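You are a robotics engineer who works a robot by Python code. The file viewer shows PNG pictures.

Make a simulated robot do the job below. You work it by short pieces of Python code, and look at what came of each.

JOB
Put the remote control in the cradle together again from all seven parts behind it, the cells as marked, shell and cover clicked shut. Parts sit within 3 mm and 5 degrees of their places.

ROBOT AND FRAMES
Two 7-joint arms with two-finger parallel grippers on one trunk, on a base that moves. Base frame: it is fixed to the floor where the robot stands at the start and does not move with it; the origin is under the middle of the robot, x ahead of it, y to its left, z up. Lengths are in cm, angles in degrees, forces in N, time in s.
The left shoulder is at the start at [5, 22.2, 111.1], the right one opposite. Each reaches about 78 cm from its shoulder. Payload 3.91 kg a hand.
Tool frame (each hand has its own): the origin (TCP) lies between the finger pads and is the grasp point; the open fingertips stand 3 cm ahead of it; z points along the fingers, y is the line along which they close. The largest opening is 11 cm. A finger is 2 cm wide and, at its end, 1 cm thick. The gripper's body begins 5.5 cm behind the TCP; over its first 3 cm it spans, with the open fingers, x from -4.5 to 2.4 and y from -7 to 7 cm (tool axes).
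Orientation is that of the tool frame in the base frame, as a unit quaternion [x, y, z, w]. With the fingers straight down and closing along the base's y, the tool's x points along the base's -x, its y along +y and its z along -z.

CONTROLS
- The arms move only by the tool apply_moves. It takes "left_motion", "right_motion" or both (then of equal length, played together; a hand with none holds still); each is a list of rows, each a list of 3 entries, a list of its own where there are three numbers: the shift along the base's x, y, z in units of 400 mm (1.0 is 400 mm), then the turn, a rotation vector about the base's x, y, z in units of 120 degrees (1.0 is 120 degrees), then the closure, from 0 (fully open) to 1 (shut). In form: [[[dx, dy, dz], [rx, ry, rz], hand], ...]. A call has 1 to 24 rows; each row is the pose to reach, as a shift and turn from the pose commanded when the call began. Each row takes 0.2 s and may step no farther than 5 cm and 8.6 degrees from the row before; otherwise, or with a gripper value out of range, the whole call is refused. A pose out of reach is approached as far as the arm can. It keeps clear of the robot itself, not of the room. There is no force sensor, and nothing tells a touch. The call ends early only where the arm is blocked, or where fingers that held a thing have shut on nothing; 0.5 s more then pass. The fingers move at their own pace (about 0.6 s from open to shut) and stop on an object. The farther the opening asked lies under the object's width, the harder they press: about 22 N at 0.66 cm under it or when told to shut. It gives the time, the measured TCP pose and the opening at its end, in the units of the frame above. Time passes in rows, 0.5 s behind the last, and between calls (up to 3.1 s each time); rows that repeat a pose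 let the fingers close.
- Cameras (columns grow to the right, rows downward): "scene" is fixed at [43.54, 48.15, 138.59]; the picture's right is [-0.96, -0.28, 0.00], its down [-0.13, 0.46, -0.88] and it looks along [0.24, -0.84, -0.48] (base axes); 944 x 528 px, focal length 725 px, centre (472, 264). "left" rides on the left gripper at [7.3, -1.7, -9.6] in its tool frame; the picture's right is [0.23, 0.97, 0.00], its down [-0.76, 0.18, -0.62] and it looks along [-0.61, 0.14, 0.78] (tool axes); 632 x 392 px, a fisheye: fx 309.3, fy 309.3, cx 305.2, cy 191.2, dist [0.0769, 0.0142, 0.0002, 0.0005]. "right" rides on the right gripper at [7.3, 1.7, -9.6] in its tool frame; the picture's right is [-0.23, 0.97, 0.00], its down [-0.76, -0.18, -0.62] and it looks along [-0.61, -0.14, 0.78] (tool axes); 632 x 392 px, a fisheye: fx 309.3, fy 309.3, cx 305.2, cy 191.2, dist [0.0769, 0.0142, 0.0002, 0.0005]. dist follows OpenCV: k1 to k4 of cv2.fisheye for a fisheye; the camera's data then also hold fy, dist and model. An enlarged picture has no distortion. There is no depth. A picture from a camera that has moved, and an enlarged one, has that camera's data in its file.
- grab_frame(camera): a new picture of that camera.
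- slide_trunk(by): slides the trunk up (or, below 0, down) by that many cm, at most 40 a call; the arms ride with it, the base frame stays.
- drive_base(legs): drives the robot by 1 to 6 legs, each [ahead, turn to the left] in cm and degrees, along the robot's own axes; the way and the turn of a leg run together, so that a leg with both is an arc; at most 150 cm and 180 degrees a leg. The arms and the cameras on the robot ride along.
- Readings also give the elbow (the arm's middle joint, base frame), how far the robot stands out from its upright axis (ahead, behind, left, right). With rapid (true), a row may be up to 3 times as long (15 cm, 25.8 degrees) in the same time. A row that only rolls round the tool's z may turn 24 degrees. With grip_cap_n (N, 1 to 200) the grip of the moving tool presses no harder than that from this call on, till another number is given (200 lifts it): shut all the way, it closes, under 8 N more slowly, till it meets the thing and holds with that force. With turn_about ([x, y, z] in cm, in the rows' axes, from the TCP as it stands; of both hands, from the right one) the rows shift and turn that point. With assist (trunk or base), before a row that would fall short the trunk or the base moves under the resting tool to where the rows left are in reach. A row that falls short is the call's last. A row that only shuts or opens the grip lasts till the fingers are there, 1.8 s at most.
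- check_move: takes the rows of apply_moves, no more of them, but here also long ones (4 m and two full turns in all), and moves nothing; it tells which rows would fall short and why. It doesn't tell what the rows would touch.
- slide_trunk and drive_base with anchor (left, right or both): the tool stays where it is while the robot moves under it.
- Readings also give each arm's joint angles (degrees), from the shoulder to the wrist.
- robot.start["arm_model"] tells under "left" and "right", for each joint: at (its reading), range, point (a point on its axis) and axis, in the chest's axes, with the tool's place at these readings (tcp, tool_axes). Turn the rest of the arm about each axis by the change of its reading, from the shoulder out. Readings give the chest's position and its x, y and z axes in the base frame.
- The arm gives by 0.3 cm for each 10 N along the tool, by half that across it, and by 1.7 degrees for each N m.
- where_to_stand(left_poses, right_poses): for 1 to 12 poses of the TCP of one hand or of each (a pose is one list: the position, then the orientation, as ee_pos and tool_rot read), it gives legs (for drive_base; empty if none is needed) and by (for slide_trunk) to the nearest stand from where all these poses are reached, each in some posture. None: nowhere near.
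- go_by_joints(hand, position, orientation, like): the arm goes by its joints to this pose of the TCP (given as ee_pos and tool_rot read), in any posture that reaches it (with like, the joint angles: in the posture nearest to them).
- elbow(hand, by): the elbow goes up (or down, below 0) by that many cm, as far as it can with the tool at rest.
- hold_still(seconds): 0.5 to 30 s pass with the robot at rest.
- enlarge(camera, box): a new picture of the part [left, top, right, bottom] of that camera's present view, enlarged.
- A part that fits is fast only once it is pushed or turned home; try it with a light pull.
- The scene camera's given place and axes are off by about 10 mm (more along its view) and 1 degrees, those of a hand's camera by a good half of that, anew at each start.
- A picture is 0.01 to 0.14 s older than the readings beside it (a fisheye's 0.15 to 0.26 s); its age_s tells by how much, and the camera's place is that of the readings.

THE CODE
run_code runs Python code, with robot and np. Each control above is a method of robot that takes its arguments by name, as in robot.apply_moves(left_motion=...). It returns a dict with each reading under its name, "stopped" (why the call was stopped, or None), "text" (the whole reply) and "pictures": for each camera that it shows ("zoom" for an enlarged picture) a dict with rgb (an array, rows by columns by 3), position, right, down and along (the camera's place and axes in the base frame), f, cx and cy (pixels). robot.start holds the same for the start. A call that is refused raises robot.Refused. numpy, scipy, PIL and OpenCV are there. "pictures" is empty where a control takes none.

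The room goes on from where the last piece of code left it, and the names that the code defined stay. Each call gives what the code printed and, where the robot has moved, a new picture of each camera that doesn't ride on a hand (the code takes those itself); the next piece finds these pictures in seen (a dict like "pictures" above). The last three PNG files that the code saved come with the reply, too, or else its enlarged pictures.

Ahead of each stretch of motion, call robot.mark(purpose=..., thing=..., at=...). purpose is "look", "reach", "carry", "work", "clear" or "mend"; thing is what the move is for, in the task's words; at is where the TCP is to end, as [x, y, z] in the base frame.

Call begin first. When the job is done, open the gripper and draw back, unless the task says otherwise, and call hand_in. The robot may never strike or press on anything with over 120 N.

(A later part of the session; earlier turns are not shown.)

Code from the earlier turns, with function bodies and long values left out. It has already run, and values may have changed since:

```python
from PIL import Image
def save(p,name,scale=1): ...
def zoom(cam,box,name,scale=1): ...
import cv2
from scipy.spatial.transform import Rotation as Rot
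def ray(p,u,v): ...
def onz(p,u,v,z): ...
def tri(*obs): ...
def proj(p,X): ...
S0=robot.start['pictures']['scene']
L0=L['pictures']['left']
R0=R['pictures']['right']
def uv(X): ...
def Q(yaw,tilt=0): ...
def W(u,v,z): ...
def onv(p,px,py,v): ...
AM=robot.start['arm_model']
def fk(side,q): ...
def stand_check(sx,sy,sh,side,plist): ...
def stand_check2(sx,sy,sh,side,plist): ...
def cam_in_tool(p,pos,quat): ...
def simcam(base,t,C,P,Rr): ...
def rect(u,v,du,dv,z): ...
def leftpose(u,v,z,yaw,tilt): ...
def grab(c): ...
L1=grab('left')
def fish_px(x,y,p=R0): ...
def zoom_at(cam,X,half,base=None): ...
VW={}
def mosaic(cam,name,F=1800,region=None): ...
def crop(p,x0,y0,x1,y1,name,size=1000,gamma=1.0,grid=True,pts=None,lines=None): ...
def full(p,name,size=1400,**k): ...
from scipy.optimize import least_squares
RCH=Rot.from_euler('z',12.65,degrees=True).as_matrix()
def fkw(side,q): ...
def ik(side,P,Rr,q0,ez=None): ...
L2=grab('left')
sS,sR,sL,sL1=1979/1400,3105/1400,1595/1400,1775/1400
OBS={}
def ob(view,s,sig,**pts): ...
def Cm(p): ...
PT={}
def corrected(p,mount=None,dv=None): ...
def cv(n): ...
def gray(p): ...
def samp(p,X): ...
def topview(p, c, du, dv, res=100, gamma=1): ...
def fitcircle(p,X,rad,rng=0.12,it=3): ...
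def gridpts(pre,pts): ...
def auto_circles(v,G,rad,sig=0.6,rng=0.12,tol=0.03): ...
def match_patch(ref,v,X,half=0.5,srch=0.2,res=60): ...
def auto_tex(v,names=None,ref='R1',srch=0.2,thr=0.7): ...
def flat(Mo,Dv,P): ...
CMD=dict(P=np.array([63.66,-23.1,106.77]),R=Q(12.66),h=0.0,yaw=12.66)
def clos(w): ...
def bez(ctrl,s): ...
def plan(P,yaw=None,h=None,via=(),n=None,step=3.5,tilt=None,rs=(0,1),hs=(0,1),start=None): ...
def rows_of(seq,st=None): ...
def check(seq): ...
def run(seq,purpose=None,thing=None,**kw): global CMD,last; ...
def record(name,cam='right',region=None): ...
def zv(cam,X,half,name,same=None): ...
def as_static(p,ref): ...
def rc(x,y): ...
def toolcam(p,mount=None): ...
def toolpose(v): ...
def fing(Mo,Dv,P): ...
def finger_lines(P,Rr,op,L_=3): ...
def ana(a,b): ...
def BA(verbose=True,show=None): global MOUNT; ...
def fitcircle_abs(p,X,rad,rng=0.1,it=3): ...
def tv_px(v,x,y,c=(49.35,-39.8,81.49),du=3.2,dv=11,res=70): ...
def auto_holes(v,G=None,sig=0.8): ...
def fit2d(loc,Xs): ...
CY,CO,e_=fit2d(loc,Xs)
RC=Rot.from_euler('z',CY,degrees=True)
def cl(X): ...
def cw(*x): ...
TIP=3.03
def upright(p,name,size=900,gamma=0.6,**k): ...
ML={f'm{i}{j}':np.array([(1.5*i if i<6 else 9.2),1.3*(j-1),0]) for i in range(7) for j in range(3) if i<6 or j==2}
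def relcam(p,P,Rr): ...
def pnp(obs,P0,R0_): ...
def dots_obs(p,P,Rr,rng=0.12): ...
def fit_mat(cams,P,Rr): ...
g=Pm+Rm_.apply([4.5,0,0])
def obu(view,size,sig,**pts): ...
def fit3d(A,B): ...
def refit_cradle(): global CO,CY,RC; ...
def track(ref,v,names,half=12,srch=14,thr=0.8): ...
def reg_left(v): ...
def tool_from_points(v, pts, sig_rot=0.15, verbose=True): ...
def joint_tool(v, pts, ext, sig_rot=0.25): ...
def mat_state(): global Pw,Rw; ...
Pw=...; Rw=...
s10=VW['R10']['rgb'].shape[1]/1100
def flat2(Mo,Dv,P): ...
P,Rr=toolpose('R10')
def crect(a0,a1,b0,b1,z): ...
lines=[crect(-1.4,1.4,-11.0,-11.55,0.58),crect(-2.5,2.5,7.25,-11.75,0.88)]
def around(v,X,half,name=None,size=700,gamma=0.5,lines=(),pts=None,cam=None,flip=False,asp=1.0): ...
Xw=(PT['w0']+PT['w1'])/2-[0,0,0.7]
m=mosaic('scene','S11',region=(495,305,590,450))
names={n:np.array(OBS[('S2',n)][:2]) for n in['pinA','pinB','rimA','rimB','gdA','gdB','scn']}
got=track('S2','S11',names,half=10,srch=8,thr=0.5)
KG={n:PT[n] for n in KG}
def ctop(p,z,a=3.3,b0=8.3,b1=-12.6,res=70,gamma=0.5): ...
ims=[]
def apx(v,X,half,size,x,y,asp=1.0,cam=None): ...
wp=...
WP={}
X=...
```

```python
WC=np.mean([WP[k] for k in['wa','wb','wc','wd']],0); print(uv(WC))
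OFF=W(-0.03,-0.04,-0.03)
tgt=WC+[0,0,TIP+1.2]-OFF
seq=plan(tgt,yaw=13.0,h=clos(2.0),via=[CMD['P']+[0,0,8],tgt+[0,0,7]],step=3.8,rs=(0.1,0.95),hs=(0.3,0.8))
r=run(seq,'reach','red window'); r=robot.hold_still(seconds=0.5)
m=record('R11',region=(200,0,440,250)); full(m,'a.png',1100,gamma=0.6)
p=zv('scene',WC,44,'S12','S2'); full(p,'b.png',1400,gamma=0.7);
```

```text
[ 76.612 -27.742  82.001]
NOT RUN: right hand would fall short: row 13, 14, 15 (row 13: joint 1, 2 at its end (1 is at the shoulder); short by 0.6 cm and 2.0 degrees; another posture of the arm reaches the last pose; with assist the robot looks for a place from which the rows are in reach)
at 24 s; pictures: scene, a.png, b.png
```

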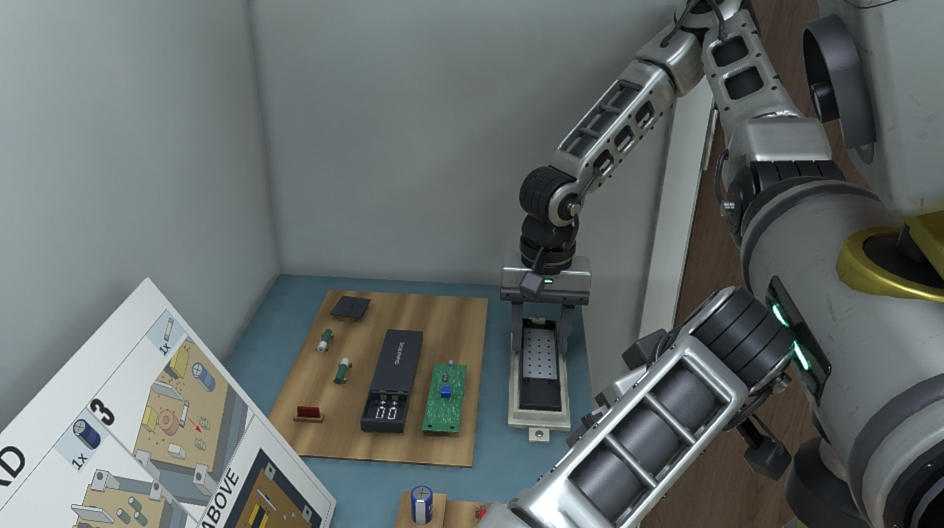

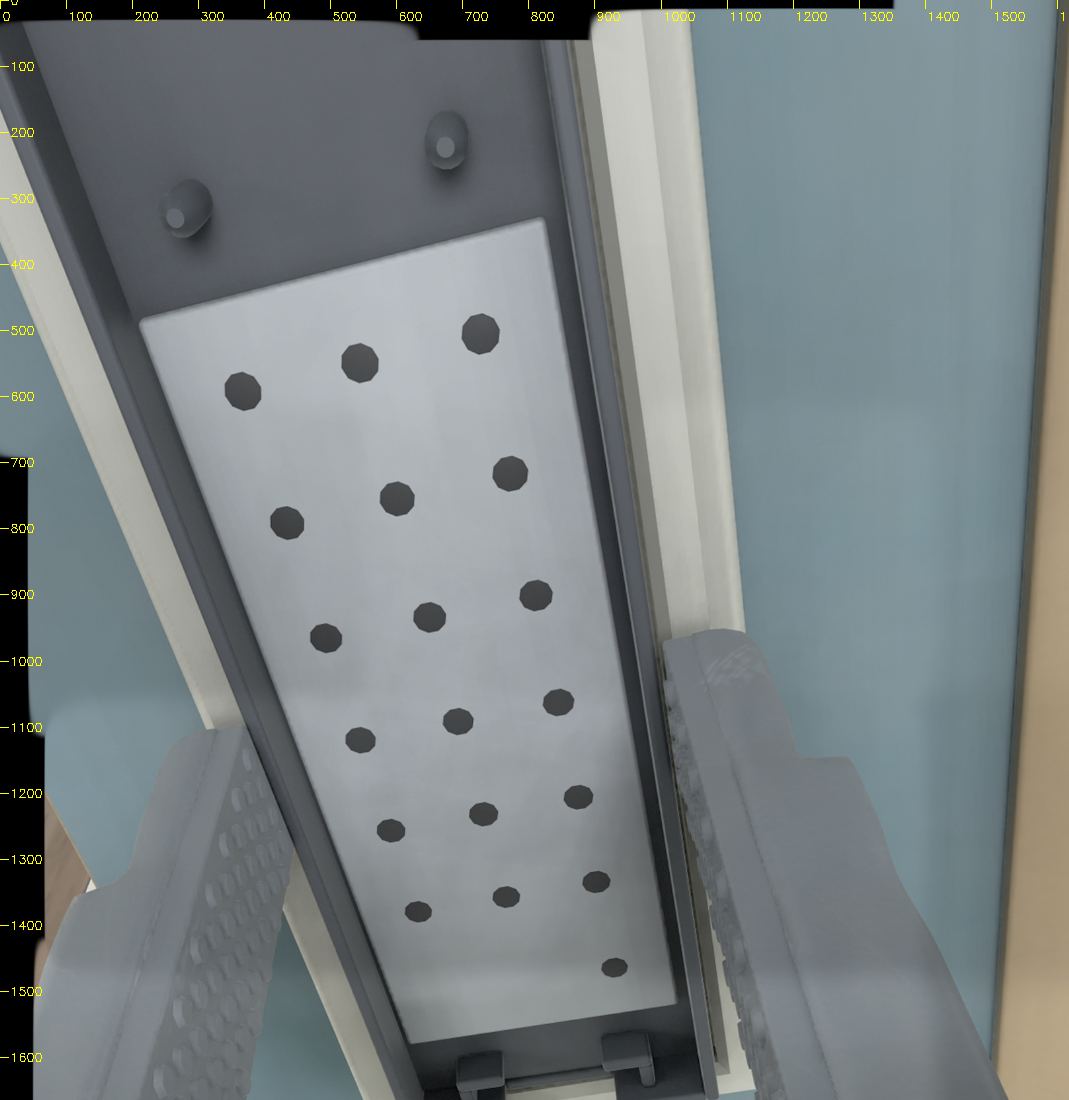

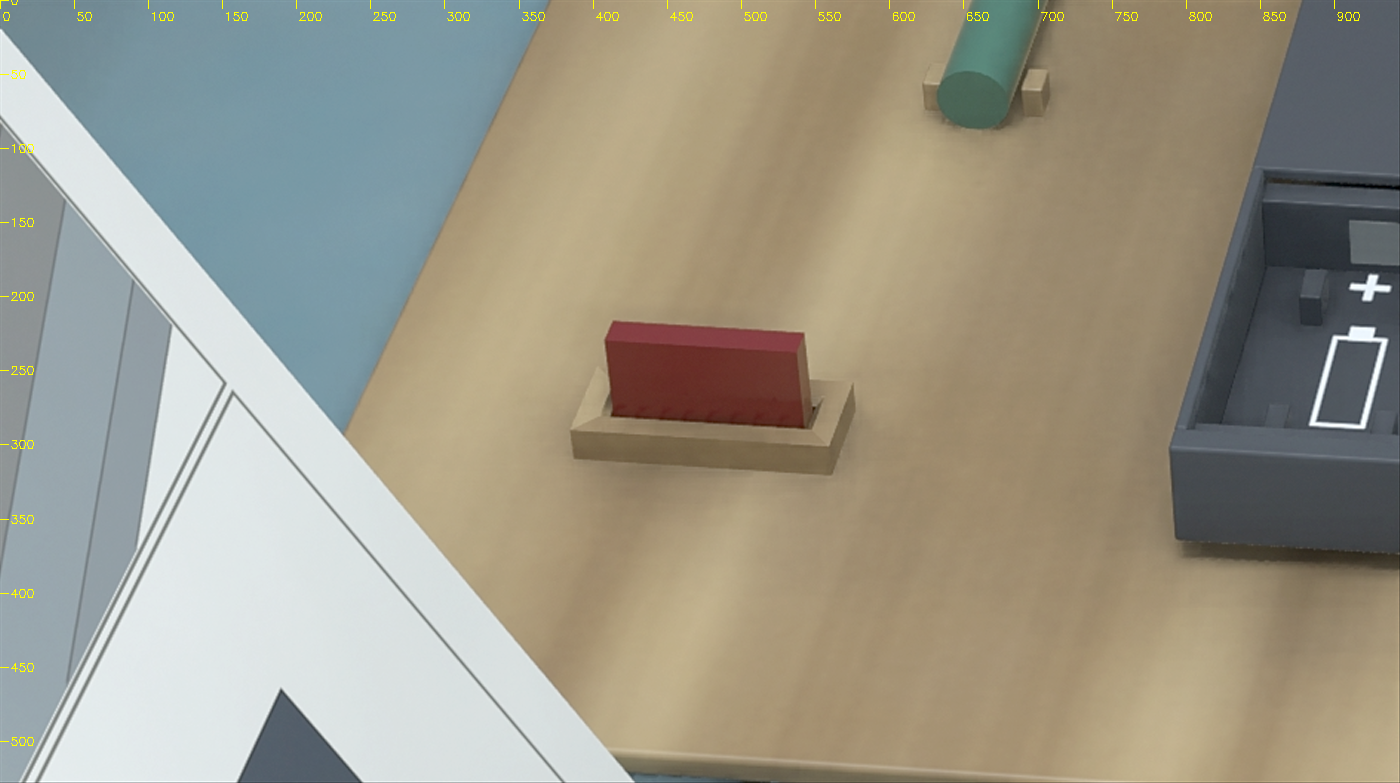

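```python
CH=np.array([23.2,0.0,111.15])
def ik_sw(P,Rr,q0,sw):
    rg=np.array(AM['right']['range'])
    sh=fkw('right',q0)[2][1]; wr=P-19*Rr.as_matrix()[:,2]; n=(wr-sh)/np.linalg.norm(wr-sh); out=np.cross(n,[0,0,1.]);out/=np.linalg.norm(out); up=np.cross(out,n)
    def f(q):
        p,Rm,pts=fkw('right',q); d=pts[3]-sh
        return np.r_[(p-P)*10,Rot.from_matrix(Rm@Rr.as_matrix().T).as_rotvec(degrees=True)*5,np.degrees(np.arctan2(d@up,d@out))-sw]
    s=least_squares(f,q0); return s.x,s.cost,fkw('right',s.x)[2][3]
wrap=lambda a:(a+180)%360-180
T={'window':(76.6,-27.7,84.3,13),'slot':(49.3,-49.1,85.6,13),'cube':(60.7,-32,85,-77),'pcb in':(49.2,-42,85.3,-77),'shell':(67.7,-34.5,84,-77),'shell in':(49.2,-40,86,-77),'bay':(49.2,-33.5,86,-77),'bay hi':(49.2,-33.5,90,-77),'cellB':(75,-37.5,83.5,-77),'cellA':(79,-44,83.5,-257),'cover':(77,-52,83.8,-86)}
qn=np.array(last['right_joint angles'])
for n,(u,v,z,y) in T.items():
    print(n); q=qn.copy(); q[6]=-180-y+20+12
    for sw in(60,40,20,0,-20):
        q,c,el=ik_sw(W(u,v,z),Q(y),q,sw); qa=wrap(q.copy())
        qb=qa.copy(); qb[0]=wrap(qa[0]+180); qb[1]=180-qa[1]; qb[2]=wrap(qa[2]+180)
        if qa[1]<90: qa,qb=qb,qa
        rg=np.array(AM['right']['range']); ok=lambda q_: 'OK ' if np.all((q_>rg[:,0])&(q_<rg[:,1])) else '-- '
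        print('  ',sw,ok(qa),qa[:3].round(),ok(qb),qb[:3].round(),qa[3:].round(),uv(el).round(),round(c,2))
R0c=corrected(dict(R0,cam='right',name='R0'))
for px in[(243,55),(305,162),(216,0),(235,34)]: print(uv(onz(R0c,*px,0)))
```

```text
window
   60 --  [-67. 162.  25.] --  [ 113.   18. -155.] [  73.  -40.   50. -158.] [ 55. -35. 121.] 0.0
   40 --  [-74. 153.  44.] OK  [ 106.   27. -136.] [  73.  -62.   59. -149.] [ 54. -40. 117.] 0.0
   20 --  [-85. 146.  66.] OK  [  95.   34. -114.] [  73.  -79.   71. -144.] [ 53. -42. 112.] 0.0
   0 --  [-99. 143.  90.] OK  [ 81.  37. -90.] [  73.  -96.   83. -144.] [ 53. -43. 107.] 0.0
   -20 --  [-113.  146.  115.] OK  [ 67.  34. -65.] [  73. -111.   94. -147.] [ 52. -42. 102.] 0.0
slot
   60 OK  [-13. 130. -35.] OK  [167.  50. 145.] [ 123.  -68.   32. -168.] [ 33. -51. 129.] 0.0
   40 OK  [  7. 116. -41.] --  [-173.   64.  139.] [ 123.  -82.   49. -161.] [ 28. -54. 123.] 0.0
   20 OK  [ 47. 106. -69.] --  [-133.   74.  111.] [ 123.  -92.   67. -160.] [ 24. -56. 116.] 0.0
   0 OK  [ 110.  107. -120.] --  [-70.  73.  60.] [ 123. -101.   85. -162.] [ 21. -56. 108.] 0.0
   -20 OK  [ 144.  119. -141.] OK  [-36.  61.  39.] [ 123. -110.  102. -167.] [ 21. -54.  99.] 0.0
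cube
   60 --  [-46. 149.  11.] --  [ 134.   31. -169.] [117. -64.  33. -47.] [ 48. -42. 128.] 0.0
   40 OK  [-53. 133.  26.] --  [ 127.   47. -154.] [117. -80.  50. -38.] [ 46. -48. 122.] 0.0
   20 --  [-70. 120.  52.] OK  [ 110.   60. -128.] [117. -91.  67. -37.] [ 43. -52. 115.] 0.0
   0 --  [-106.  115.   94.] OK  [ 74.  65. -86.] [ 117. -101.   84.  -39.] [ 42. -53. 107.] 0.0
   -20 --  [-139.  122.  134.] OK  [ 41.  58. -46.] [ 117. -111.  101.  -43.] [ 40. -52.  99.] 0.0
pcb in
   60 OK  [-21. 134. -23.] --  [159.  46. 157.] [133. -82.  29. -53.] [ 37. -49. 129.] 0.0
   40 OK  [ -8. 117. -25.] --  [172.  63. 155.] [133. -91.  48. -51.] [ 31. -54. 124.] 0.0
   20 OK  [ 23. 102. -46.] --  [-157.   78.  134.] [133. -97.  66. -53.] [ 27. -57. 116.] 0.0
   0 OK  [ 121.  102. -134.] OK  [-59.  78.  46.] [ 133. -104.   85.  -56.] [ 25. -57. 107.] 0.0
   -20 --  [ 153.  117. -155.] OK  [-27.  63.  25.] [ 133. -111.  102.  -62.] [ 24. -54.  99.] 0.0
shell
   60 --  [-54. 149.  15.] --  [ 126.   31. -165.] [ 98. -51.  39. -63.] [ 50. -42. 125.] 0.0
   40 OK  [-62. 136.  33.] --  [ 118.   44. -147.] [ 98. -71.  52. -53.] [ 48. -47. 120.] 0.0
   20 --  [-78. 125.  58.] OK  [ 102.   55. -122.] [ 98. -86.  67. -50.] [ 46. -50. 114.] 0.0
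   0 --  [-105.  122.   94.] OK  [ 75.  58. -86.] [ 98. -99.  83. -50.] [ 45. -51. 107.] 0.0
   -20 --  [-129.  127.  128.] OK  [ 51.  53. -52.] [  98. -112.   98.  -54.] [ 43. -50. 100.] 0.0
shell in
   60 OK  [-22. 136. -19.] --  [158.  44. 161.] [136. -82.  29. -48.] [ 37. -48. 130.] 0.0
   40 OK  [-12. 119. -19.] --  [168.  61. 161.] [136. -91.  48. -46.] [ 33. -54. 124.] 0.0
   20 OK  [ 11. 102. -33.] --  [-169.   78.  147.] [136. -97.  67. -48.] [ 29. -57. 117.] 0.0
   0 OK  [ 126.   99. -139.] OK  [-54.  81.  41.] [ 136. -103.   85.  -51.] [ 26. -57. 108.] 0.0
   -20 --  [ 157.  116. -160.] OK  [-23.  64.  20.] [ 136. -110.  103.  -56.] [ 25. -54.  99.] 0.0
bay
   60 OK  [-31. 143.  -4.] --  [149.  37. 176.] [141. -91.  29. -25.] [ 42. -45. 130.] 0.0
   40 OK  [-31. 124.   3.] --  [ 149.   56. -177.] [141. -96.  48. -26.] [ 38. -52. 124.] 0.0
   20 OK  [-39. 106.  18.] --  [ 141.   74. -162.] [ 141. -100.   67.  -29.] [ 35. -56. 117.] 0.0
   0 --  [-143.   97.  129.] OK  [ 37.  83. -51.] [ 141. -105.   86.  -33.] [ 32. -57. 108.] 0.0
   -20 --  [-179.  114.  171.] OK  [ 1. 66. -9.] [ 141. -111.  104.  -39.] [ 30. -54.  99.] 0.0
bay hi
   60 OK  [-20. 145.  -6.] --  [160.  35. 174.] [143. -73.  31. -39.] [ 38. -44. 133.] 0.0
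   40 OK  [-19. 126.   0.] --  [ 161.   54. -180.] [143. -84.  50. -34.] [ 35. -51. 127.] 0.0
   20 OK  [-23. 108.  11.] --  [ 157.   72. -169.] [143. -90.  69. -32.] [ 33. -55. 119.] 0.0
   0 --  [-115.   95.  110.] OK  [ 65.  85. -70.] [143. -95.  88. -33.] [ 32. -57. 110.] 0.0
   -20 --  [-170.  111.  172.] OK  [10. 69. -8.] [ 143. -101.  107.  -36.] [ 32. -55. 101.] 0.0
cellB
   60 --  [-65. 151.  19.] --  [ 115.   29. -161.] [ 74. -41.  49. -79.] [ 53. -41. 120.] 0.0
   40 --  [-72. 141.  40.] OK  [ 108.   39. -140.] [ 74. -63.  58. -69.] [ 51. -45. 117.] 0.0
   20 --  [-85. 134.  64.] OK  [  95.   46. -116.] [ 74. -80.  70. -65.] [ 50. -47. 112.] 0.0
   0 --  [-102.  131.   93.] OK  [ 78.  49. -87.] [ 74. -96.  82. -65.] [ 49. -48. 107.] 0.0
   -20 --  [-119.  135.  122.] OK  [ 61.  45. -58.] [  74. -112.   94.  -68.] [ 48. -47. 101.] 0.0
cellA
   60 --  [-75. 150.  23.] --  [ 105.   30. -157.] [ 51. -35.  59.  86.] [ 54. -41. 116.] 0.0
   40 --  [-81. 143.  44.] OK  [  99.   37. -136.] [ 51. -56.  65.  93.] [ 52. -44. 114.] 0.0
   20 --  [-90. 138.  68.] OK  [  90.   42. -112.] [ 51. -76.  73.  97.] [ 51. -46. 110.] 0.0
   0 --  [-101.  137.   94.] OK  [ 79.  43. -86.] [ 51. -94.  82.  97.] [ 51. -46. 107.] 0.0
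   -20 --  [-112.  139.  119.] OK  [ 68.  41. -61.] [  51. -112.   90.   95.] [ 50. -45. 103.] 0.0
cover
   60 --  [-77. 143.  22.] --  [ 103.   37. -158.] [ 44. -34.  62. -96.] [ 52. -44. 115.] 0.0
   40 --  [-82. 137.  44.] OK  [  98.   43. -136.] [ 44. -55.  68. -90.] [ 50. -46. 113.] 0.0
   20 --  [-91. 133.  69.] OK  [  89.   47. -111.] [ 44. -75.  74. -86.] [ 49. -48. 110.] 0.0
   0 --  [-102.  132.   96.] OK  [ 78.  48. -84.] [ 44. -93.  82. -86.] [ 49. -48. 107.] 0.0
   -20 --  [-112.  134.  122.] OK  [ 68.  46. -58.] [  44. -112.   89.  -87.] [ 49. -47. 104.] 0.0
[ 33.953 -67.209   0.   ]
[ 86.864 -66.727   0.   ]
[ 11.892 -65.728   0.   ]
[ 25.749 -65.883   0.   ]
at 24 s; pictures: none, as the robot has not moved
```

```python
S0c=corrected(dict(S0,cam='scene',name='S2')); L2c=corrected(dict(L2,cam='left',name='L2'))
def vline(*obs):
    A=[];b=[]
    for p,u,v in obs:
        o,d=ray(p,u,v); n=np.array([-d[1],d[0]]);n/=np.linalg.norm(n);A.append(n);b.append(n@o[:2])
    x=np.linalg.lstsq(np.array(A),np.array(b),rcond=None)[0]; return uv(np.r_[x,0]),np.array(A)@x-b
print('frame edge at door',vline((S0c,682,285),(R0c,150,138),(L2c,85,72)))
print('frame edge at wall',vline((S0c,647,285),(R0c,180,140),(L2c,115,72)))
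qs=ik_sw(CMD['P']+[0,0,5],CMD['R'],qn,38)[0]
for zz,sw in[(2.5,0),(2.5,15),(2.5,-15)]:
    qe=ik_sw(WC+[0,0,TIP+zz],Q(13),np.array([81,37,-90,73,-96,83,-144.]),sw)[0]; print(qs,qe)
    for s in np.linspace(0,1,9):
        p,Rm,pts=fkw('right',qs+(qe-qs)*s); print('  ',uv(p),'cam',uv(p+Rm@[10.5,1.7,-10.5]),'elbow',uv(pts[3]),'tilt',np.degrees(np.arccos(-Rm[2,2])).round())
for name,vias in dict(low=[CMD['P']+[0,0,4],tgt+[0,0,2]],right=[CMD['P']+W(0,-6,5),tgt+W(0,-10,4)],left=[CMD['P']+W(0,8,6),tgt+W(-5,0,4)]).items():
    print(name,check(plan(tgt,yaw=13.0,h=clos(2.0),via=vias,step=3.8,rs=(0.1,0.95)))[:110])
```

```text
frame edge at door (array([ 26.623, -59.952,   0.   ]), array([-0.864, -0.203,  1.044]))
frame edge at wall (array([ 31.024, -62.079,   0.   ]), array([-1.259, -0.331,  1.543]))
[  4.922 122.142 -27.811 134.641 -78.925  53.238 -59.016] [  84.545   37.426  -89.906   74.39   -93.308   85.735 -143.259]
code48:14: RuntimeWarning: invalid value encountered in arccos
  p,Rm,pts=fkw('right',qs+(qe-qs)*s); print('  ',uv(p),'cam',uv(p+Rm@[10.5,1.7,-10.5]),'elbow',uv(pts[3]),'tilt',np.degrees(np.arccos(-Rm[2,2])).round())
   [ 49.187 -42.301  90.362] cam [ 50.749 -31.779 100.862] elbow [ 28.338 -52.881 126.291] tilt nan
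   [ 51.823 -44.142  88.985] cam [ 52.086 -34.434 100.347] elbow [ 26.92  -55.299 121.087] tilt 6.0
   [ 54.514 -44.616  86.874] cam [ 53.301 -35.831  98.905] elbow [ 27.393 -56.668 115.672] tilt 11.0
   [ 57.608 -43.564  84.583] cam [ 54.743 -35.833  97.049] elbow [ 29.695 -56.949 110.743] tilt 14.0
   [ 61.158 -41.168  82.743] cam [ 56.523 -34.624  95.356] elbow [ 33.52  -56.147 106.926] tilt 17.0
   [ 65.01  -37.865  81.858] cam [ 58.602 -32.623  94.302] elbow [ 38.363 -54.307 104.689] tilt 17.0
   [ 68.96  -34.212  82.24 ] cam [ 60.918 -30.319  94.222] elbow [ 43.593 -51.515 104.286] tilt 14.0
   [ 72.86  -30.726  84.075] cam [ 63.437 -28.107  95.377] elbow [ 48.538 -47.889 105.727] tilt 9.0
   [ 76.612 -27.742  87.531] cam [ 66.095 -26.152  98.031] elbow [ 52.573 -43.571 108.786] tilt nan
[  4.922 122.142 -27.811 134.641 -78.925  53.238 -59.016] [  95.52    35.992 -108.558   74.395  -81.377   76.554 -143.688]
   [ 49.187 -42.301  90.362] cam [ 50.749 -31.779 100.862] elbow [ 28.338 -52.881 126.291] tilt nan
   [ 51.462 -43.78   88.597] cam [ 52.039 -34.495 100.295] elbow [ 26.678 -55.355 120.905] tilt 7.0
   [ 53.961 -43.565  86.059] cam [ 53.207 -35.611  98.691] elbow [ 27.211 -56.716 115.326] tilt 14.0
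   [ 56.989 -41.659  83.484] cam [ 54.635 -35.073  96.693] elbow [ 29.828 -56.934 110.421] tilt 19.0
   [ 60.487 -38.508  81.567] cam [ 56.379 -33.265  94.948] elbow [ 34.098 -56.027 106.937] tilt 22.0
   [ 64.249 -34.85   80.756] cam [ 58.361 -30.861  93.902] elbow [ 39.346 -54.062 105.391] tilt 22.0
   [ 68.158 -31.487  81.288] cam [ 60.577 -28.584  93.838] elbow [ 44.764 -51.145 105.996] tilt 19.0
   [ 72.265 -29.034  83.402] cam [ 63.14  -26.963  95.057] elbow [ 49.538 -47.413 108.644] tilt 11.0
   [ 76.612 -27.742  87.531] cam [ 66.095 -26.152  98.031] elbow [ 52.971 -43.027 112.936] tilt nan
[  4.922 122.142 -27.811 134.641 -78.925  53.238 -59.016] [  73.577   35.961  -71.261   74.383 -105.181   94.807 -144.737]
   [ 49.187 -42.301  90.362] cam [ 50.749 -31.779 100.862] elbow [ 28.338 -52.881 126.291] tilt nan
   [ 52.233 -44.321  89.287] cam [ 52.114 -34.276 100.354] elbow [ 27.21  -55.305 121.091] tilt 5.0
   [ 55.206 -45.247  87.564] cam [ 53.402 -35.824  99.024] elbow [ 27.735 -56.671 115.667] tilt 8.0
   [ 58.432 -44.816  85.585] cam [ 54.9   -36.217  97.288] elbow [ 29.878 -56.935 110.602] tilt 11.0
   [ 62.017 -43.011  83.876] cam [ 56.726 -35.48   95.652] elbow [ 33.41  -56.092 106.432] tilt 12.0
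   [ 65.86  -40.034  82.933] cam [ 58.864 -33.827  94.592] elbow [ 37.939 -54.183 103.58 ] tilt 12.0
   [ 69.737 -36.237  83.118] cam [ 61.225 -31.56   94.478] elbow [ 42.953 -51.285 102.311] tilt 10.0
   [ 73.397 -32.022  84.627] cam [ 63.688 -28.952  95.568] elbow [ 47.887 -47.515 102.703] tilt 6.0
   [ 76.612 -27.742  87.531] cam [ 66.095 -26.152  98.031] elbow [ 52.187 -43.018 104.637] tilt nan
low right hand would fall short: row 13, 14, 15 (row 13: joint 1, 2 at its end (1 is at the shoulder); short by 0.
right right hand would fall short: row 13, 14, 15 (row 13: joint 1, 2 at its end (1 is at the shoulder); short by 1.
left right hand would fall short: row 13, 14, 15 (row 13: joint 1, 2 at its end (1 is at the shoulder); short by 0.
at 24 s; pictures: scene
```

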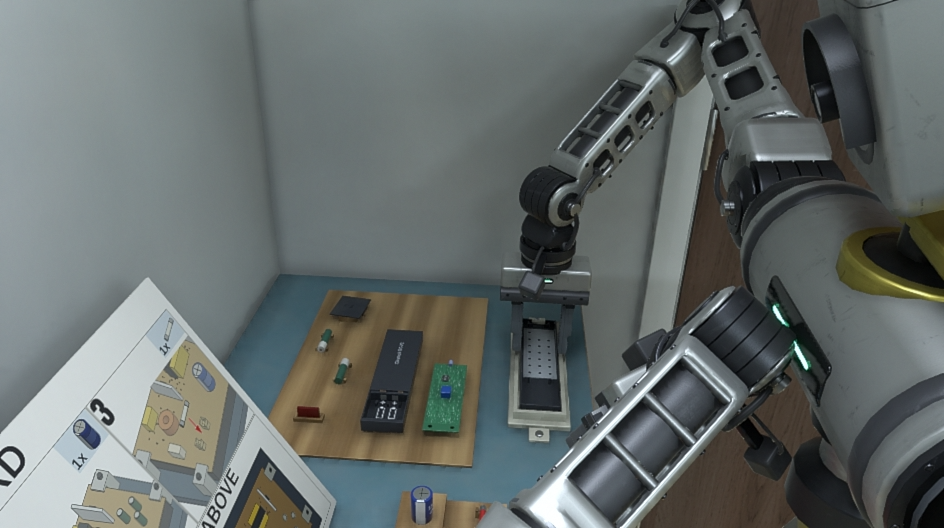

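```python
Sn=grab('scene'); Ln=grab('left')
def vl(u,v): return np.array([W(u,v,z) for z in list(np.linspace(0,130,30))+list(np.linspace(130,0,30))])
cands=[vl(34,-65.8),vl(27,-65.8),vl(31,-62),vl(26.6,-60)]
a_=crop(Sn,560,0,860,450,None,700,lines=[proj(S0c,l) for l in cands],gamma=0.7)
b_=crop(R0,0,0,330,330,None,700,lines=[proj(R0c,l[l[:,2]<100]) for l in cands],gamma=0.7)
Image.fromarray(np.hstack([a_,b_])).save('a.png')
crop(L2,0,0,300,300,'b.png',700,lines=[proj(L2c,l[l[:,2]<110]) for l in cands],gamma=0.7);
```

```text
at 24 s; pictures: a.png, b.png
```

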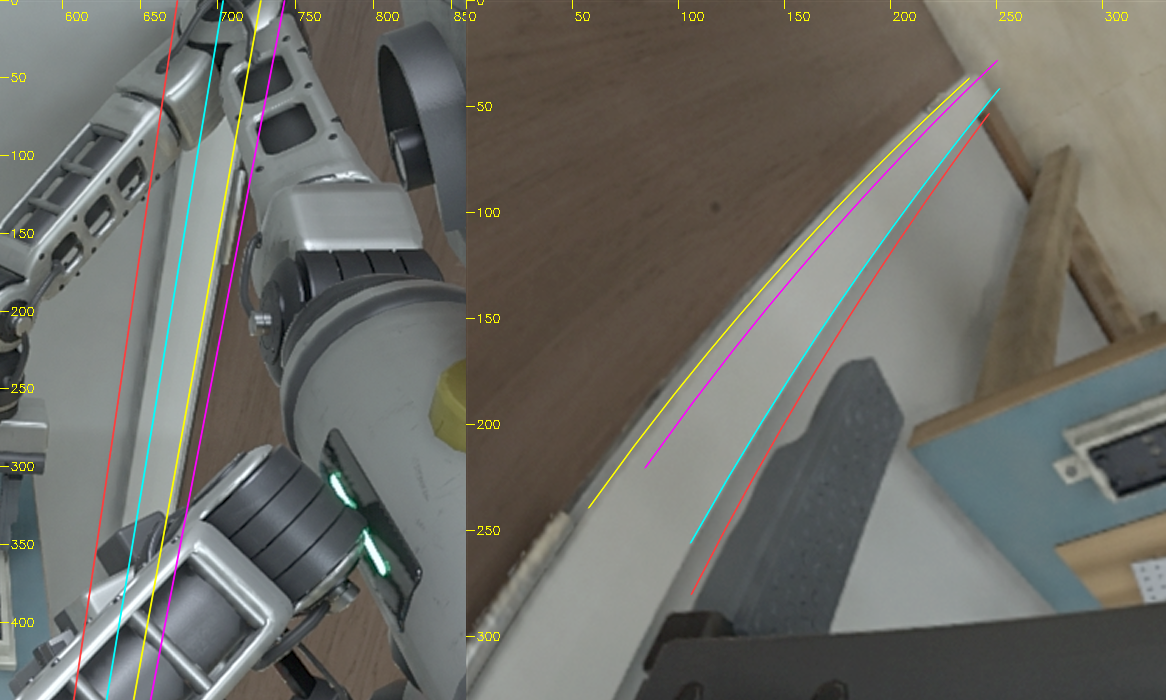

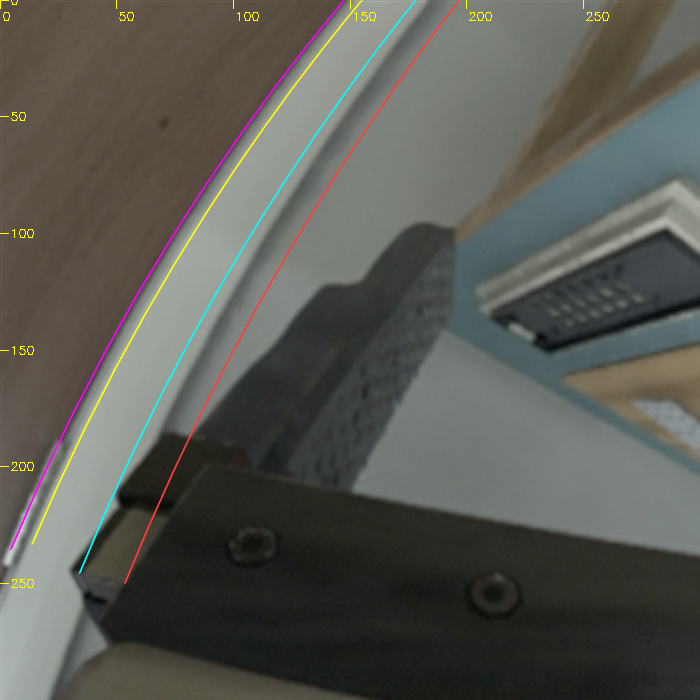

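```python
print(last['stands out'],uv(np.array(last['right_elbow'])),uv(CH))
for px in[(523,61),(520,66),(557,188),(503,12)]: print(uv(onz(cv('L0'),*px,0)))
Xh=W(25.5,-65,100)
p=zv('scene',Xh,44,'Sh','S2'); a_=full(p,None,944,gamma=0.7)
p=zv('left',W(25.5,-65,96),45,'Lh'); b_=full(p,None,632,gamma=0.6)
Image.fromarray(a_).save('a.png');Image.fromarray(b_).save('b.png')
crop(R0,0,200,130,330,'c.png',650,gamma=0.7);
```

```text
[40.1, 29.3, 29.3, 56.7] [ 30.145 -54.433 122.51 ] [ 22.659  -4.982 111.15 ]
[ 31.871 -63.92    0.   ]
[ 32.383 -64.526   0.   ]
[ 45.93  -64.242   0.   ]
[ 27.125 -64.719   0.   ]
at 24 s; pictures: a.png, b.png, c.png
```

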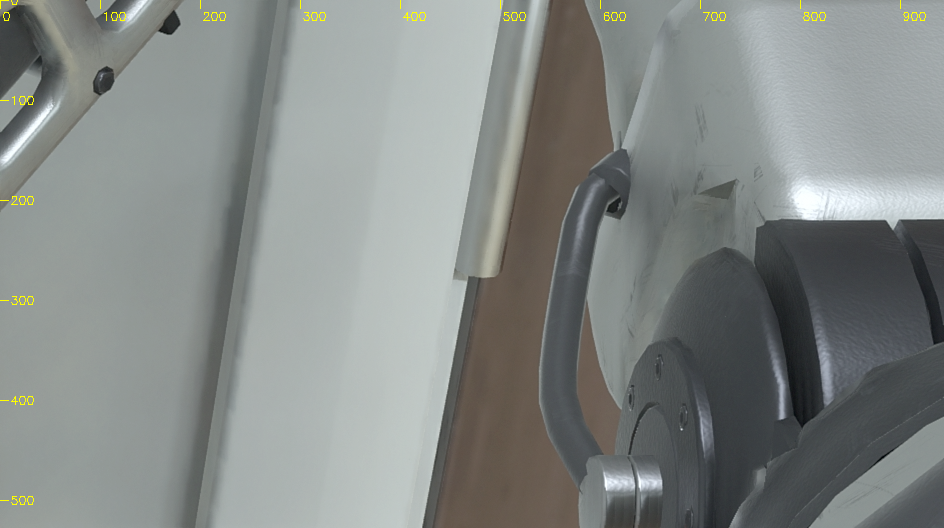

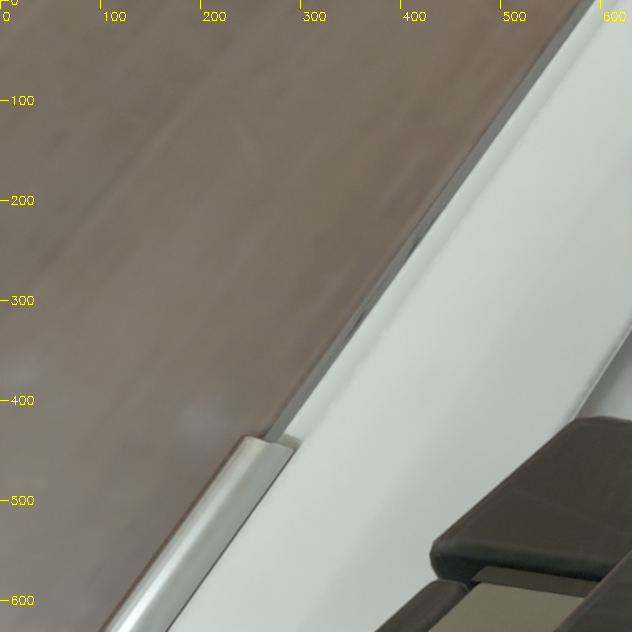

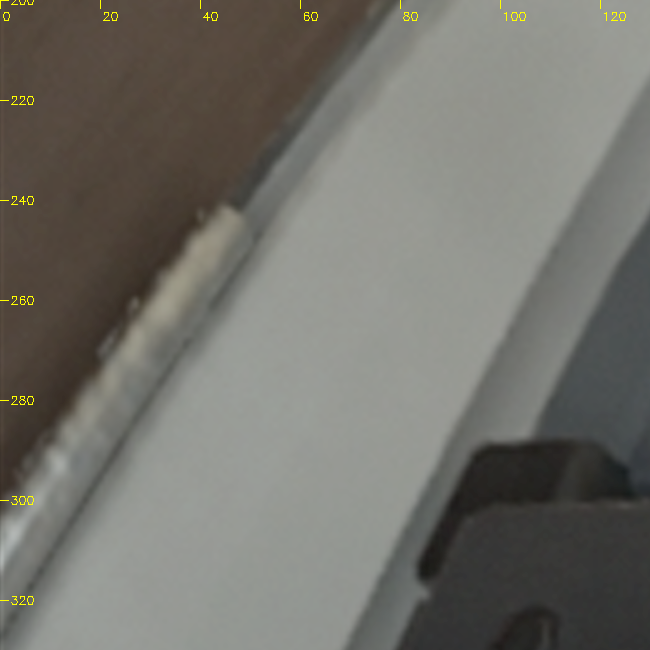

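```python
def equiv_rows(d,th,dz,plist):
    c0=CH.copy(); c1=c0+RCH@np.array([d,0,dz]); Rb=Rot.from_euler('z',-th,degrees=True); rows=[]
    for (u,v,z,y) in plist:
        Pe=c0+Rb.apply(W(u,v,z)-c1); rows.append([list(map(float,(Pe-CMD['P'])/40)),[0,0,float((y-th-CMD['yaw'])/120)],0.5])
    return rows
tour=[(76.6,-27.7,89,13),(76.6,-27.7,84.3,13),(49.3,-49.1,89,13),(49.3,-49.1,85.6,13),(60.7,-32,85,-77),(49.2,-42,85.3,-77),(67.7,-34.5,84,-77),(49.2,-40,85.6,-77),(75,-37.5,83.5,-77),(49.2,-33.5,89,-77),(49.2,-33.5,85.6,-77),(79,-44,88,-257),(79,-44,83.5,-257),(49.2,-33.5,89,-77),(49.2,-33.5,85.6,-77),(77,-52,88,-86),(77,-52,83.8,-86),(49.2,-33.5,86,-77)]
for d,th,dz in [(0,0,-12),(0,0,-18),(-3,10,-12),(-3,10,-15),(-4.5,15,-10),(-4.5,15,-13),(-6,20,-10),(-6,20,-13),(-6,20,-15),(-7.5,25,-12)]:
    print(d,th,dz,robot.check_move(right_motion=equiv_rows(d,th,dz,tour))['text'][:160])
```

```text
0 0 -12 every row is in reach
0 0 -18 right hand would fall short: row 3 (row 3: joint 6 at its end (1 is at the shoulder); short by 5.2 cm and 0.0 degrees; another posture of the arm reaches the la
-3 10 -12 every row is in reach
-3 10 -15 every row is in reach
-4.5 15 -10 every row is in reach
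-4.5 15 -13 every row is in reach
-6 20 -10 every row is in reach
-6 20 -13 every row is in reach
-6 20 -15 every row is in reach
-7.5 25 -12 every row is in reach
at 24 s; pictures: scene
```

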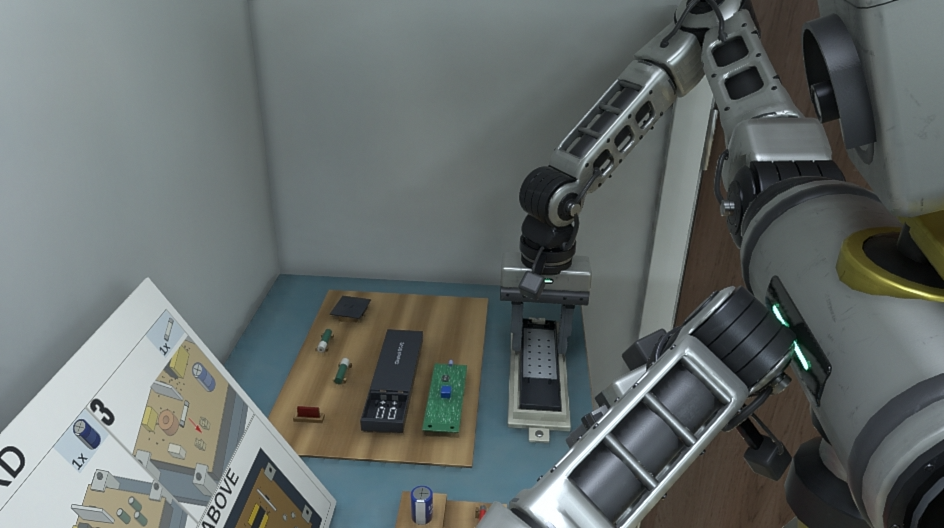

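```python
CH0,RCH0=CH.copy(),RCH.copy(); rg=np.array(AM['right']['range'])
for d,th,dz in [(0,0,-12),(-4.5,15,-12),(-6,20,-11)]:
    CH=CH0+RCH0@np.array([d,0,dz]); RCH=RCH0@Rot.from_euler('z',th,degrees=True).as_matrix(); print('---',d,th,dz,uv(fkw('right',qn)[2][1]))
    for n,(u,v,z,y) in T.items():
        q=qn.copy(); q[6]=-180-y+32; res=[]
        for sw in range(80,-1,-10):
            q,c,el=ik_sw(W(u,v,z),Q(y),q,sw); qa=wrap(q); mg=np.minimum(qa-rg[:,0],rg[:,1]-qa).min()
            if mg>0 and c<0.1 and qa[1]>90: res.append((sw,int(mg),int(round(uv(el)[1]))))
        print(n,res)
    Pl=np.array(last['left_ee_pos']);Rl=Rot.from_quat(last['left_tool_rot'])
    for ez in(92,97):
        q,c=ik('left',Pl,Rl,np.array(last['left_joint angles']),ez); pts=fkw('left',q)[2]; print('left',q.round(),round(c,2),uv(pts[3]),uv(pts[1]))
CH,RCH=CH0,RCH0
```

```text
--- 0 0 -12 [ 27.756 -27.18   99.15 ]
window []
slot [(60, 0, -45), (30, 2, -52), (20, 5, -54), (10, 7, -55), (0, 9, -56)]
cube [(50, 3, -45), (40, 11, -48), (30, 19, -50), (20, 20, -52), (10, 6, -53)]
pcb in [(50, 6, -47), (40, 9, -50), (30, 9, -52), (20, 9, -54), (10, 9, -56), (0, 9, -57)]
shell [(50, 2, -44), (40, 9, -47), (30, 16, -49), (20, 9, -50)]
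shell in [(50, 5, -46), (40, 7, -50), (30, 7, -52), (20, 7, -54), (10, 7, -56), (0, 7, -57)]
bay [(50, 2, -46), (40, 2, -49), (30, 2, -52), (20, 2, -54), (10, 2, -56), (0, 2, -57)]
bay hi [(50, 2, -45), (40, 5, -48), (30, 5, -51), (20, 5, -54), (10, 5, -55), (0, 5, -56)]
cellB [(50, 0, -43), (40, 5, -45), (30, 5, -46)]
cellA [(50, 0, -43), (40, 1, -44)]
cover [(60, 2, -44), (50, 3, -45), (40, 1, -46)]
left [  73.  -14.  -56.  134. -113.  113. -107.] 0.0 [55.215  8.658 92.   ] [27.562 17.26  99.15 ]
left [  84.   -7.  -60.  134. -107.  101. -103.] 0.0 [56.83  11.916 97.   ] [27.562 17.26  99.15 ]
--- -4.5 15 -12 [ 28.827 -25.124  99.15 ]
window [(50, 4, -37), (40, 10, -39), (30, 10, -41), (20, 3, -42)]
slot [(20, 0, -52), (10, 2, -53), (0, 4, -54)]
cube [(60, 1, -40), (50, 9, -43), (40, 18, -46), (30, 24, -49), (20, 24, -51), (10, 24, -52), (0, 20, -52)]
pcb in [(50, 1, -45), (40, 7, -48), (30, 10, -50), (20, 10, -52), (10, 10, -53), (0, 10, -54)]
shell [(60, 4, -40), (50, 12, -43), (40, 20, -46), (30, 27, -48), (20, 34, -49), (10, 21, -50)]
shell in [(50, 0, -44), (40, 7, -47), (30, 8, -50), (20, 8, -52), (10, 8, -54), (0, 8, -54)]
bay [(50, 1, -44), (40, 1, -47), (30, 1, -50), (20, 1, -52), (10, 1, -54), (0, 1, -55)]
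bay hi [(40, 4, -46), (30, 4, -49), (20, 4, -52), (10, 4, -53), (0, 4, -54)]
cellB [(70, 0, -37), (60, 7, -39), (50, 13, -42), (40, 19, -44), (30, 19, -45), (20, 11, -47), (10, 0, -48)]
cellA [(80, 1, -36), (70, 6, -38), (60, 10, -40), (50, 13, -42), (40, 10, -43), (30, 6, -44), (20, 0, -45)]
cover [(80, 9, -40), (70, 13, -41), (60, 14, -43), (50, 13, -44), (40, 11, -45), (30, 8, -46), (20, 2, -47)]
left [  73.  -15.  -58.  121. -112.  101. -128.] 0.0 [46.027 15.726 92.   ] [17.138 17.751 99.15 ]
left [  84.   -9.  -63.  121. -104.   90. -124.] 0.0 [46.865 18.959 97.   ] [17.138 17.751 99.15 ]
--- -6 20 -11 [ 29.041 -24.124 100.15 ]
window [(60, 3, -34), (50, 9, -37), (40, 15, -39), (30, 13, -41), (20, 6, -42)]
slot [(10, 1, -52), (0, 2, -53)]
cube [(60, 3, -39), (50, 11, -43), (40, 19, -46), (30, 24, -48), (20, 24, -50), (10, 24, -51), (0, 21, -52)]
pcb in [(50, 0, -44), (40, 5, -47), (30, 10, -49), (20, 11, -51), (10, 11, -52), (0, 11, -53)]
shell [(70, 0, -36), (60, 8, -39), (50, 15, -42), (40, 23, -45), (30, 30, -47), (20, 37, -49), (10, 30, -50), (0, 4, -50)]
shell in [(40, 5, -47), (30, 8, -49), (20, 8, -51), (10, 8, -53), (0, 8, -53)]
bay [(50, 1, -43), (40, 1, -47), (30, 1, -49), (20, 1, -52), (10, 1, -53), (0, 1, -54)]
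bay hi [(40, 3, -45), (30, 4, -48), (20, 4, -51), (10, 4, -52), (0, 4, -54)]
cellB [(70, 5, -36), (60, 11, -39), (50, 17, -41), (40, 23, -43), (30, 25, -45), (20, 18, -46), (10, 5, -47)]
cellA [(80, 6, -36), (70, 11, -38), (60, 15, -40), (50, 16, -41), (40, 14, -42), (30, 10, -44), (20, 3, -44)]
cover [(80, 14, -40), (70, 16, -41), (60, 16, -42), (50, 16, -43), (40, 15, -44), (30, 11, -45), (20, 5, -46)]
left [  71.  -17.  -60.  116. -113.   99. -135.] 0.01 [42.346 16.889 92.   ] [ 13.659  17.569 100.15 ]
left [  82.  -12.  -65.  116. -105.   87. -131.] 0.01 [43.215 20.088 97.   ] [ 13.659  17.569 100.15 ]
at 24 s; pictures: none, as the robot has not moved
```

```python
def equiv_left(d,th,dz):
    c1=CH+RCH@np.array([d,0,dz]); Rb=Rot.from_euler('z',-th,degrees=True); Pl=np.array(last['left_ee_pos'])
    return [list(map(float,(CH+Rb.apply(Pl-c1)-Pl)/40)),[0,0,-th/120],0]
print(uv(onv(S0c,772,310,-8)),uv(onv(S0c,742,250,-20)))
for d in(-5.3,-3.5): print(robot.check_move(left_motion=[equiv_left(d,0,0),equiv_left(d,15,0),equiv_left(d,15,-6),equiv_left(d,15,-12)])['text'])
tour2=[(49.2,-42.3,89,-77)]+[(a,b,c,(-167 if y==13 else y)) for a,b,c,y in tour]
for d in(-4.7,-5.3,-5.9): print(robot.check_move(right_motion=equiv_rows(d,15,-12,tour2))['text'][:160])
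print('back wall',uv(onz(S0c,280,274,79.85)),uv(onz(cv('R1'),700*sR,805*sR,79.85)),'sign',uv(onz(cv('R1'),1174*sR,447*sR,81)))
L0c=corrected(dict(L0,cam='left',name='L0'))
print('tall things near left elbow',uv(tri((L0c,464,95),(corrected(dict(L1,cam='left',name='L1')),505,4))[0]),uv(onz(L0c,464,95,85.5)),uv(onz(L0c,470,145,86)),uv(onz(L0c,538,82,83)))
```

```text
[ 34.457  -8.    111.193] [ 33.421 -20.    109.903]
every row is in reach
every row is in reach
every row is in reach
every row is in reach
every row is in reach
back wall [ 91.179 -62.247  79.85 ] [ 91.085 -42.198  79.85 ] sign [ 70.047 -15.59   81.   ]
tall things near left elbow [56.522 22.62  70.18 ] [50.23 10.63 85.5 ] [56.548 13.199 86.   ] [48.112 22.424 83.   ]
at 24 s; pictures: scene
```

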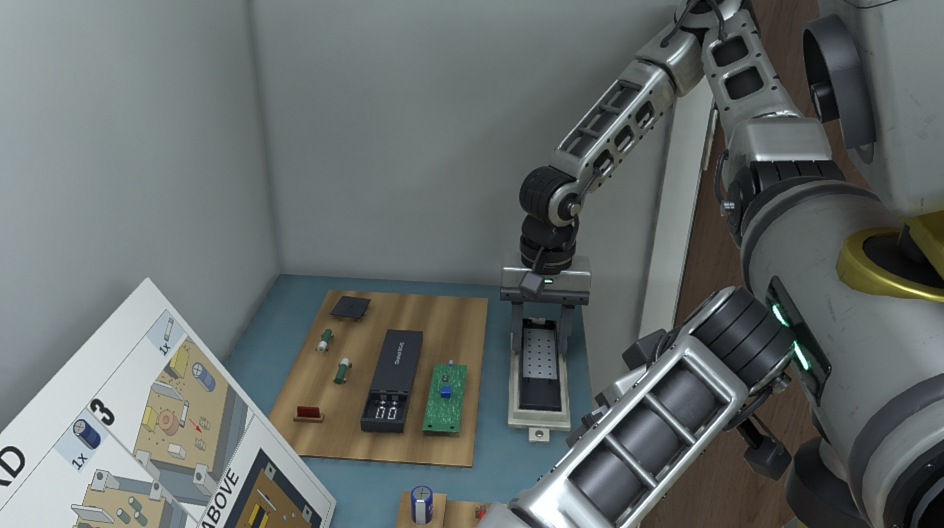

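```python
mid=W(57,-39,91)
seq=plan(mid,yaw=-110,h=clos(3.0),via=[CMD['P']+[0,0,5]],step=2.5,rs=(0.15,1),hs=(0.3,1))
r=run(seq,'clear','key mat')
if r:
    robot.mark(purpose='reach',thing='red window (stand for the far parts)',at=[round(float(k),2) for k in mid])
    r=robot.drive_base(legs=[[-5.0,0],[0,15]],anchor='both'); print(r['text']); print(uv(np.array(r['left_elbow'])),uv(np.array(r['right_elbow'])),uv(np.array(r['chest position'])))
```

```text
6 rows; t 25.9 cmd [ 57. -39.  91.] read-cmd [-0.1   -0.152  0.   ] fk-cmd [ 0.008 -0.169  0.169] rot err [-0.131  0.188 -0.363] open 3.18
  q [-23.7, 121.1, 6.4, 122.5, -74.2, 59.0, -20.6] elbow [ 35.938 -52.44  124.56 ] chest [23.2, -0.03, 110.93] Lelbow [50.75, 27.19, 100.33]
["right joints allow a turn about the tool's z of: [210.0, -150.0]"]
clock: 30.2
left_ee_pos: [43.5, -6.31, 95.05]
left_tool_rot: [0.341, 0.888, -0.192, 0.243]
left_opening: 10.99
left_joint angles: [69.8, -3.3, -80.9, 124.5, -122.7, 80.1, -127.4]
left_elbow: [38.88, 30.61, 101.05]
right_ee_pos: [63.96, -26.04, 91.03]
right_tool_rot: [0.818, 0.575, 0.001, 0.002]
right_opening: 2.88
right_joint angles: [8.1, 119.7, -31.3, 122.3, -73.7, 57.4, -25.3]
right_elbow: [45.11, -41.76, 124.75]
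trunk travel left (down, up): [-35.3, 13.0]
robot x, y, heading: [18.27, -1.16, 27.6]
stands out: [40.1, 29.3, 29.3, 55.3]
chest position: [18.44, -1.04, 111.16]
chest axes: [[0.8856, 0.4645, 0.0001], [-0.4645, 0.8856, 0.0], [0.0, -0.0001, 1.0]]
[ 44.546  21.547 101.05 ] [ 35.09  -50.473 124.75 ] [ 17.787  -4.975 111.16 ]
at 30 s; pictures: scene
```

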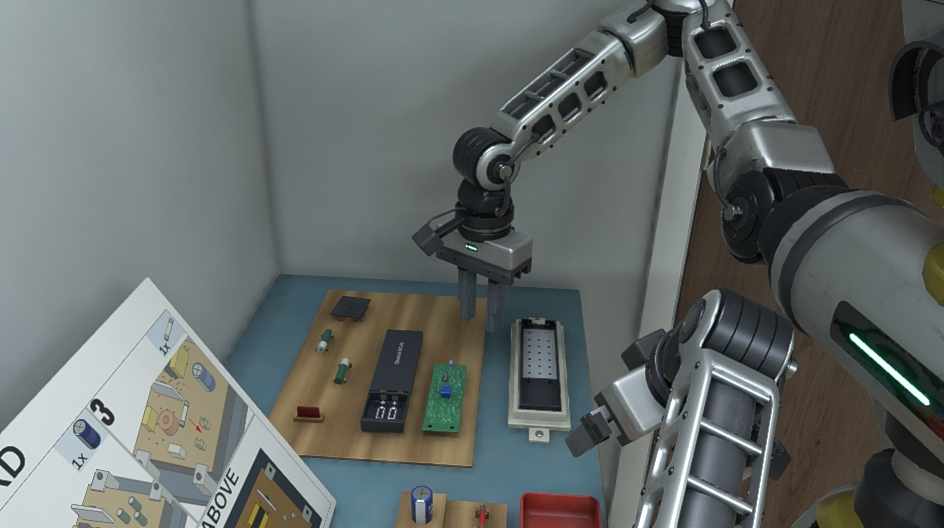

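```python
r=robot.slide_trunk(by=-12,anchor='both'); print(r['text']); print(uv(np.array(r['left_elbow'])),uv(np.array(r['right_elbow'])),uv(np.array(r['chest position'])))
CH=np.array([18.4,-1.08,r['chest position'][2]]); RCH=Rot.from_euler('z',27.68,degrees=True).as_matrix()
print('cmd',CMD['P'],'fk',fkw('right',r['right_joint angles'])[0],(Rot.from_quat(r['right_tool_rot'])*CMD['R'].inv()).as_rotvec(degrees=True))
if not r['stopped'] and np.linalg.norm(np.array(r['right_ee_pos'])-CMD['P'])<0.6:
    tgt=WC+[0,0,TIP+1.3]-OFF
    seq=plan(tgt,yaw=-167.0,h=clos(2.0),via=[tgt+W(-2,-2,5)],step=3.5,rs=(0,0.85),hs=(0,0.5))
    r=run(seq,'reach','red window')
    if r:
        robot.hold_still(seconds=0.5)
        m=record('R11',region=(170,0,450,280)); full(m,'a.png',1100,gamma=0.6)
        p=zv('scene',WC,44,'S12','S2'); full(p,'b.png',1400,gamma=0.7)
```

```text
clock: 32.5
left_ee_pos: [43.4, -6.22, 95.21]
left_tool_rot: [0.341, 0.888, -0.192, 0.243]
left_opening: 10.99
left_joint angles: [82.3, -10.0, -62.2, 119.9, -105.4, 91.0, -125.9]
left_elbow: [41.21, 28.28, 96.2]
right_ee_pos: [64.0, -25.95, 91.16]
right_tool_rot: [0.818, 0.575, 0.001, 0.003]
right_opening: 2.88
right_joint angles: [18.8, 129.2, -23.2, 118.1, -56.7, 73.9, -33.7]
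right_elbow: [40.2, -41.18, 117.11]
trunk travel left (down, up): [-23.3, 25.0]
robot x, y, heading: [18.27, -1.16, 27.6]
stands out: [40.7, 29.3, 29.3, 52.4]
chest position: [18.39, -1.04, 99.1]
chest axes: [[0.8855, 0.4646, 0.0001], [-0.4646, 0.8855, 0.0], [-0.0001, 0.0, 1.0]]
[46.321 18.771 96.2  ] [ 30.419 -48.852 117.11 ] [17.738 -4.965 99.1  ]
cmd [ 64.045 -25.85   91.   ] fk [ 64.04  -26.013  91.05 ] [-0.216 -0.291  0.209]
10 rows; t 34.9 cmd [ 76.642 -27.702  86.361] read-cmd [-0.155 -0.367  0.179] fk-cmd [-0.063 -0.401  0.078] rot err [-0.241  0.088  0.098] open 1.99
  q [-47.1, 139.4, 25.9, 75.8, -49.7, 71.2, 24.5] elbow [ 50.779 -38.4   113.62 ] chest [18.37, -1.06, 99.07] Lelbow [41.35, 28.51, 96.29]
["right joints allow a turn about the tool's z of: [150.0, -200.0]"]
at 35 s; pictures: scene, a.png, b.png
```

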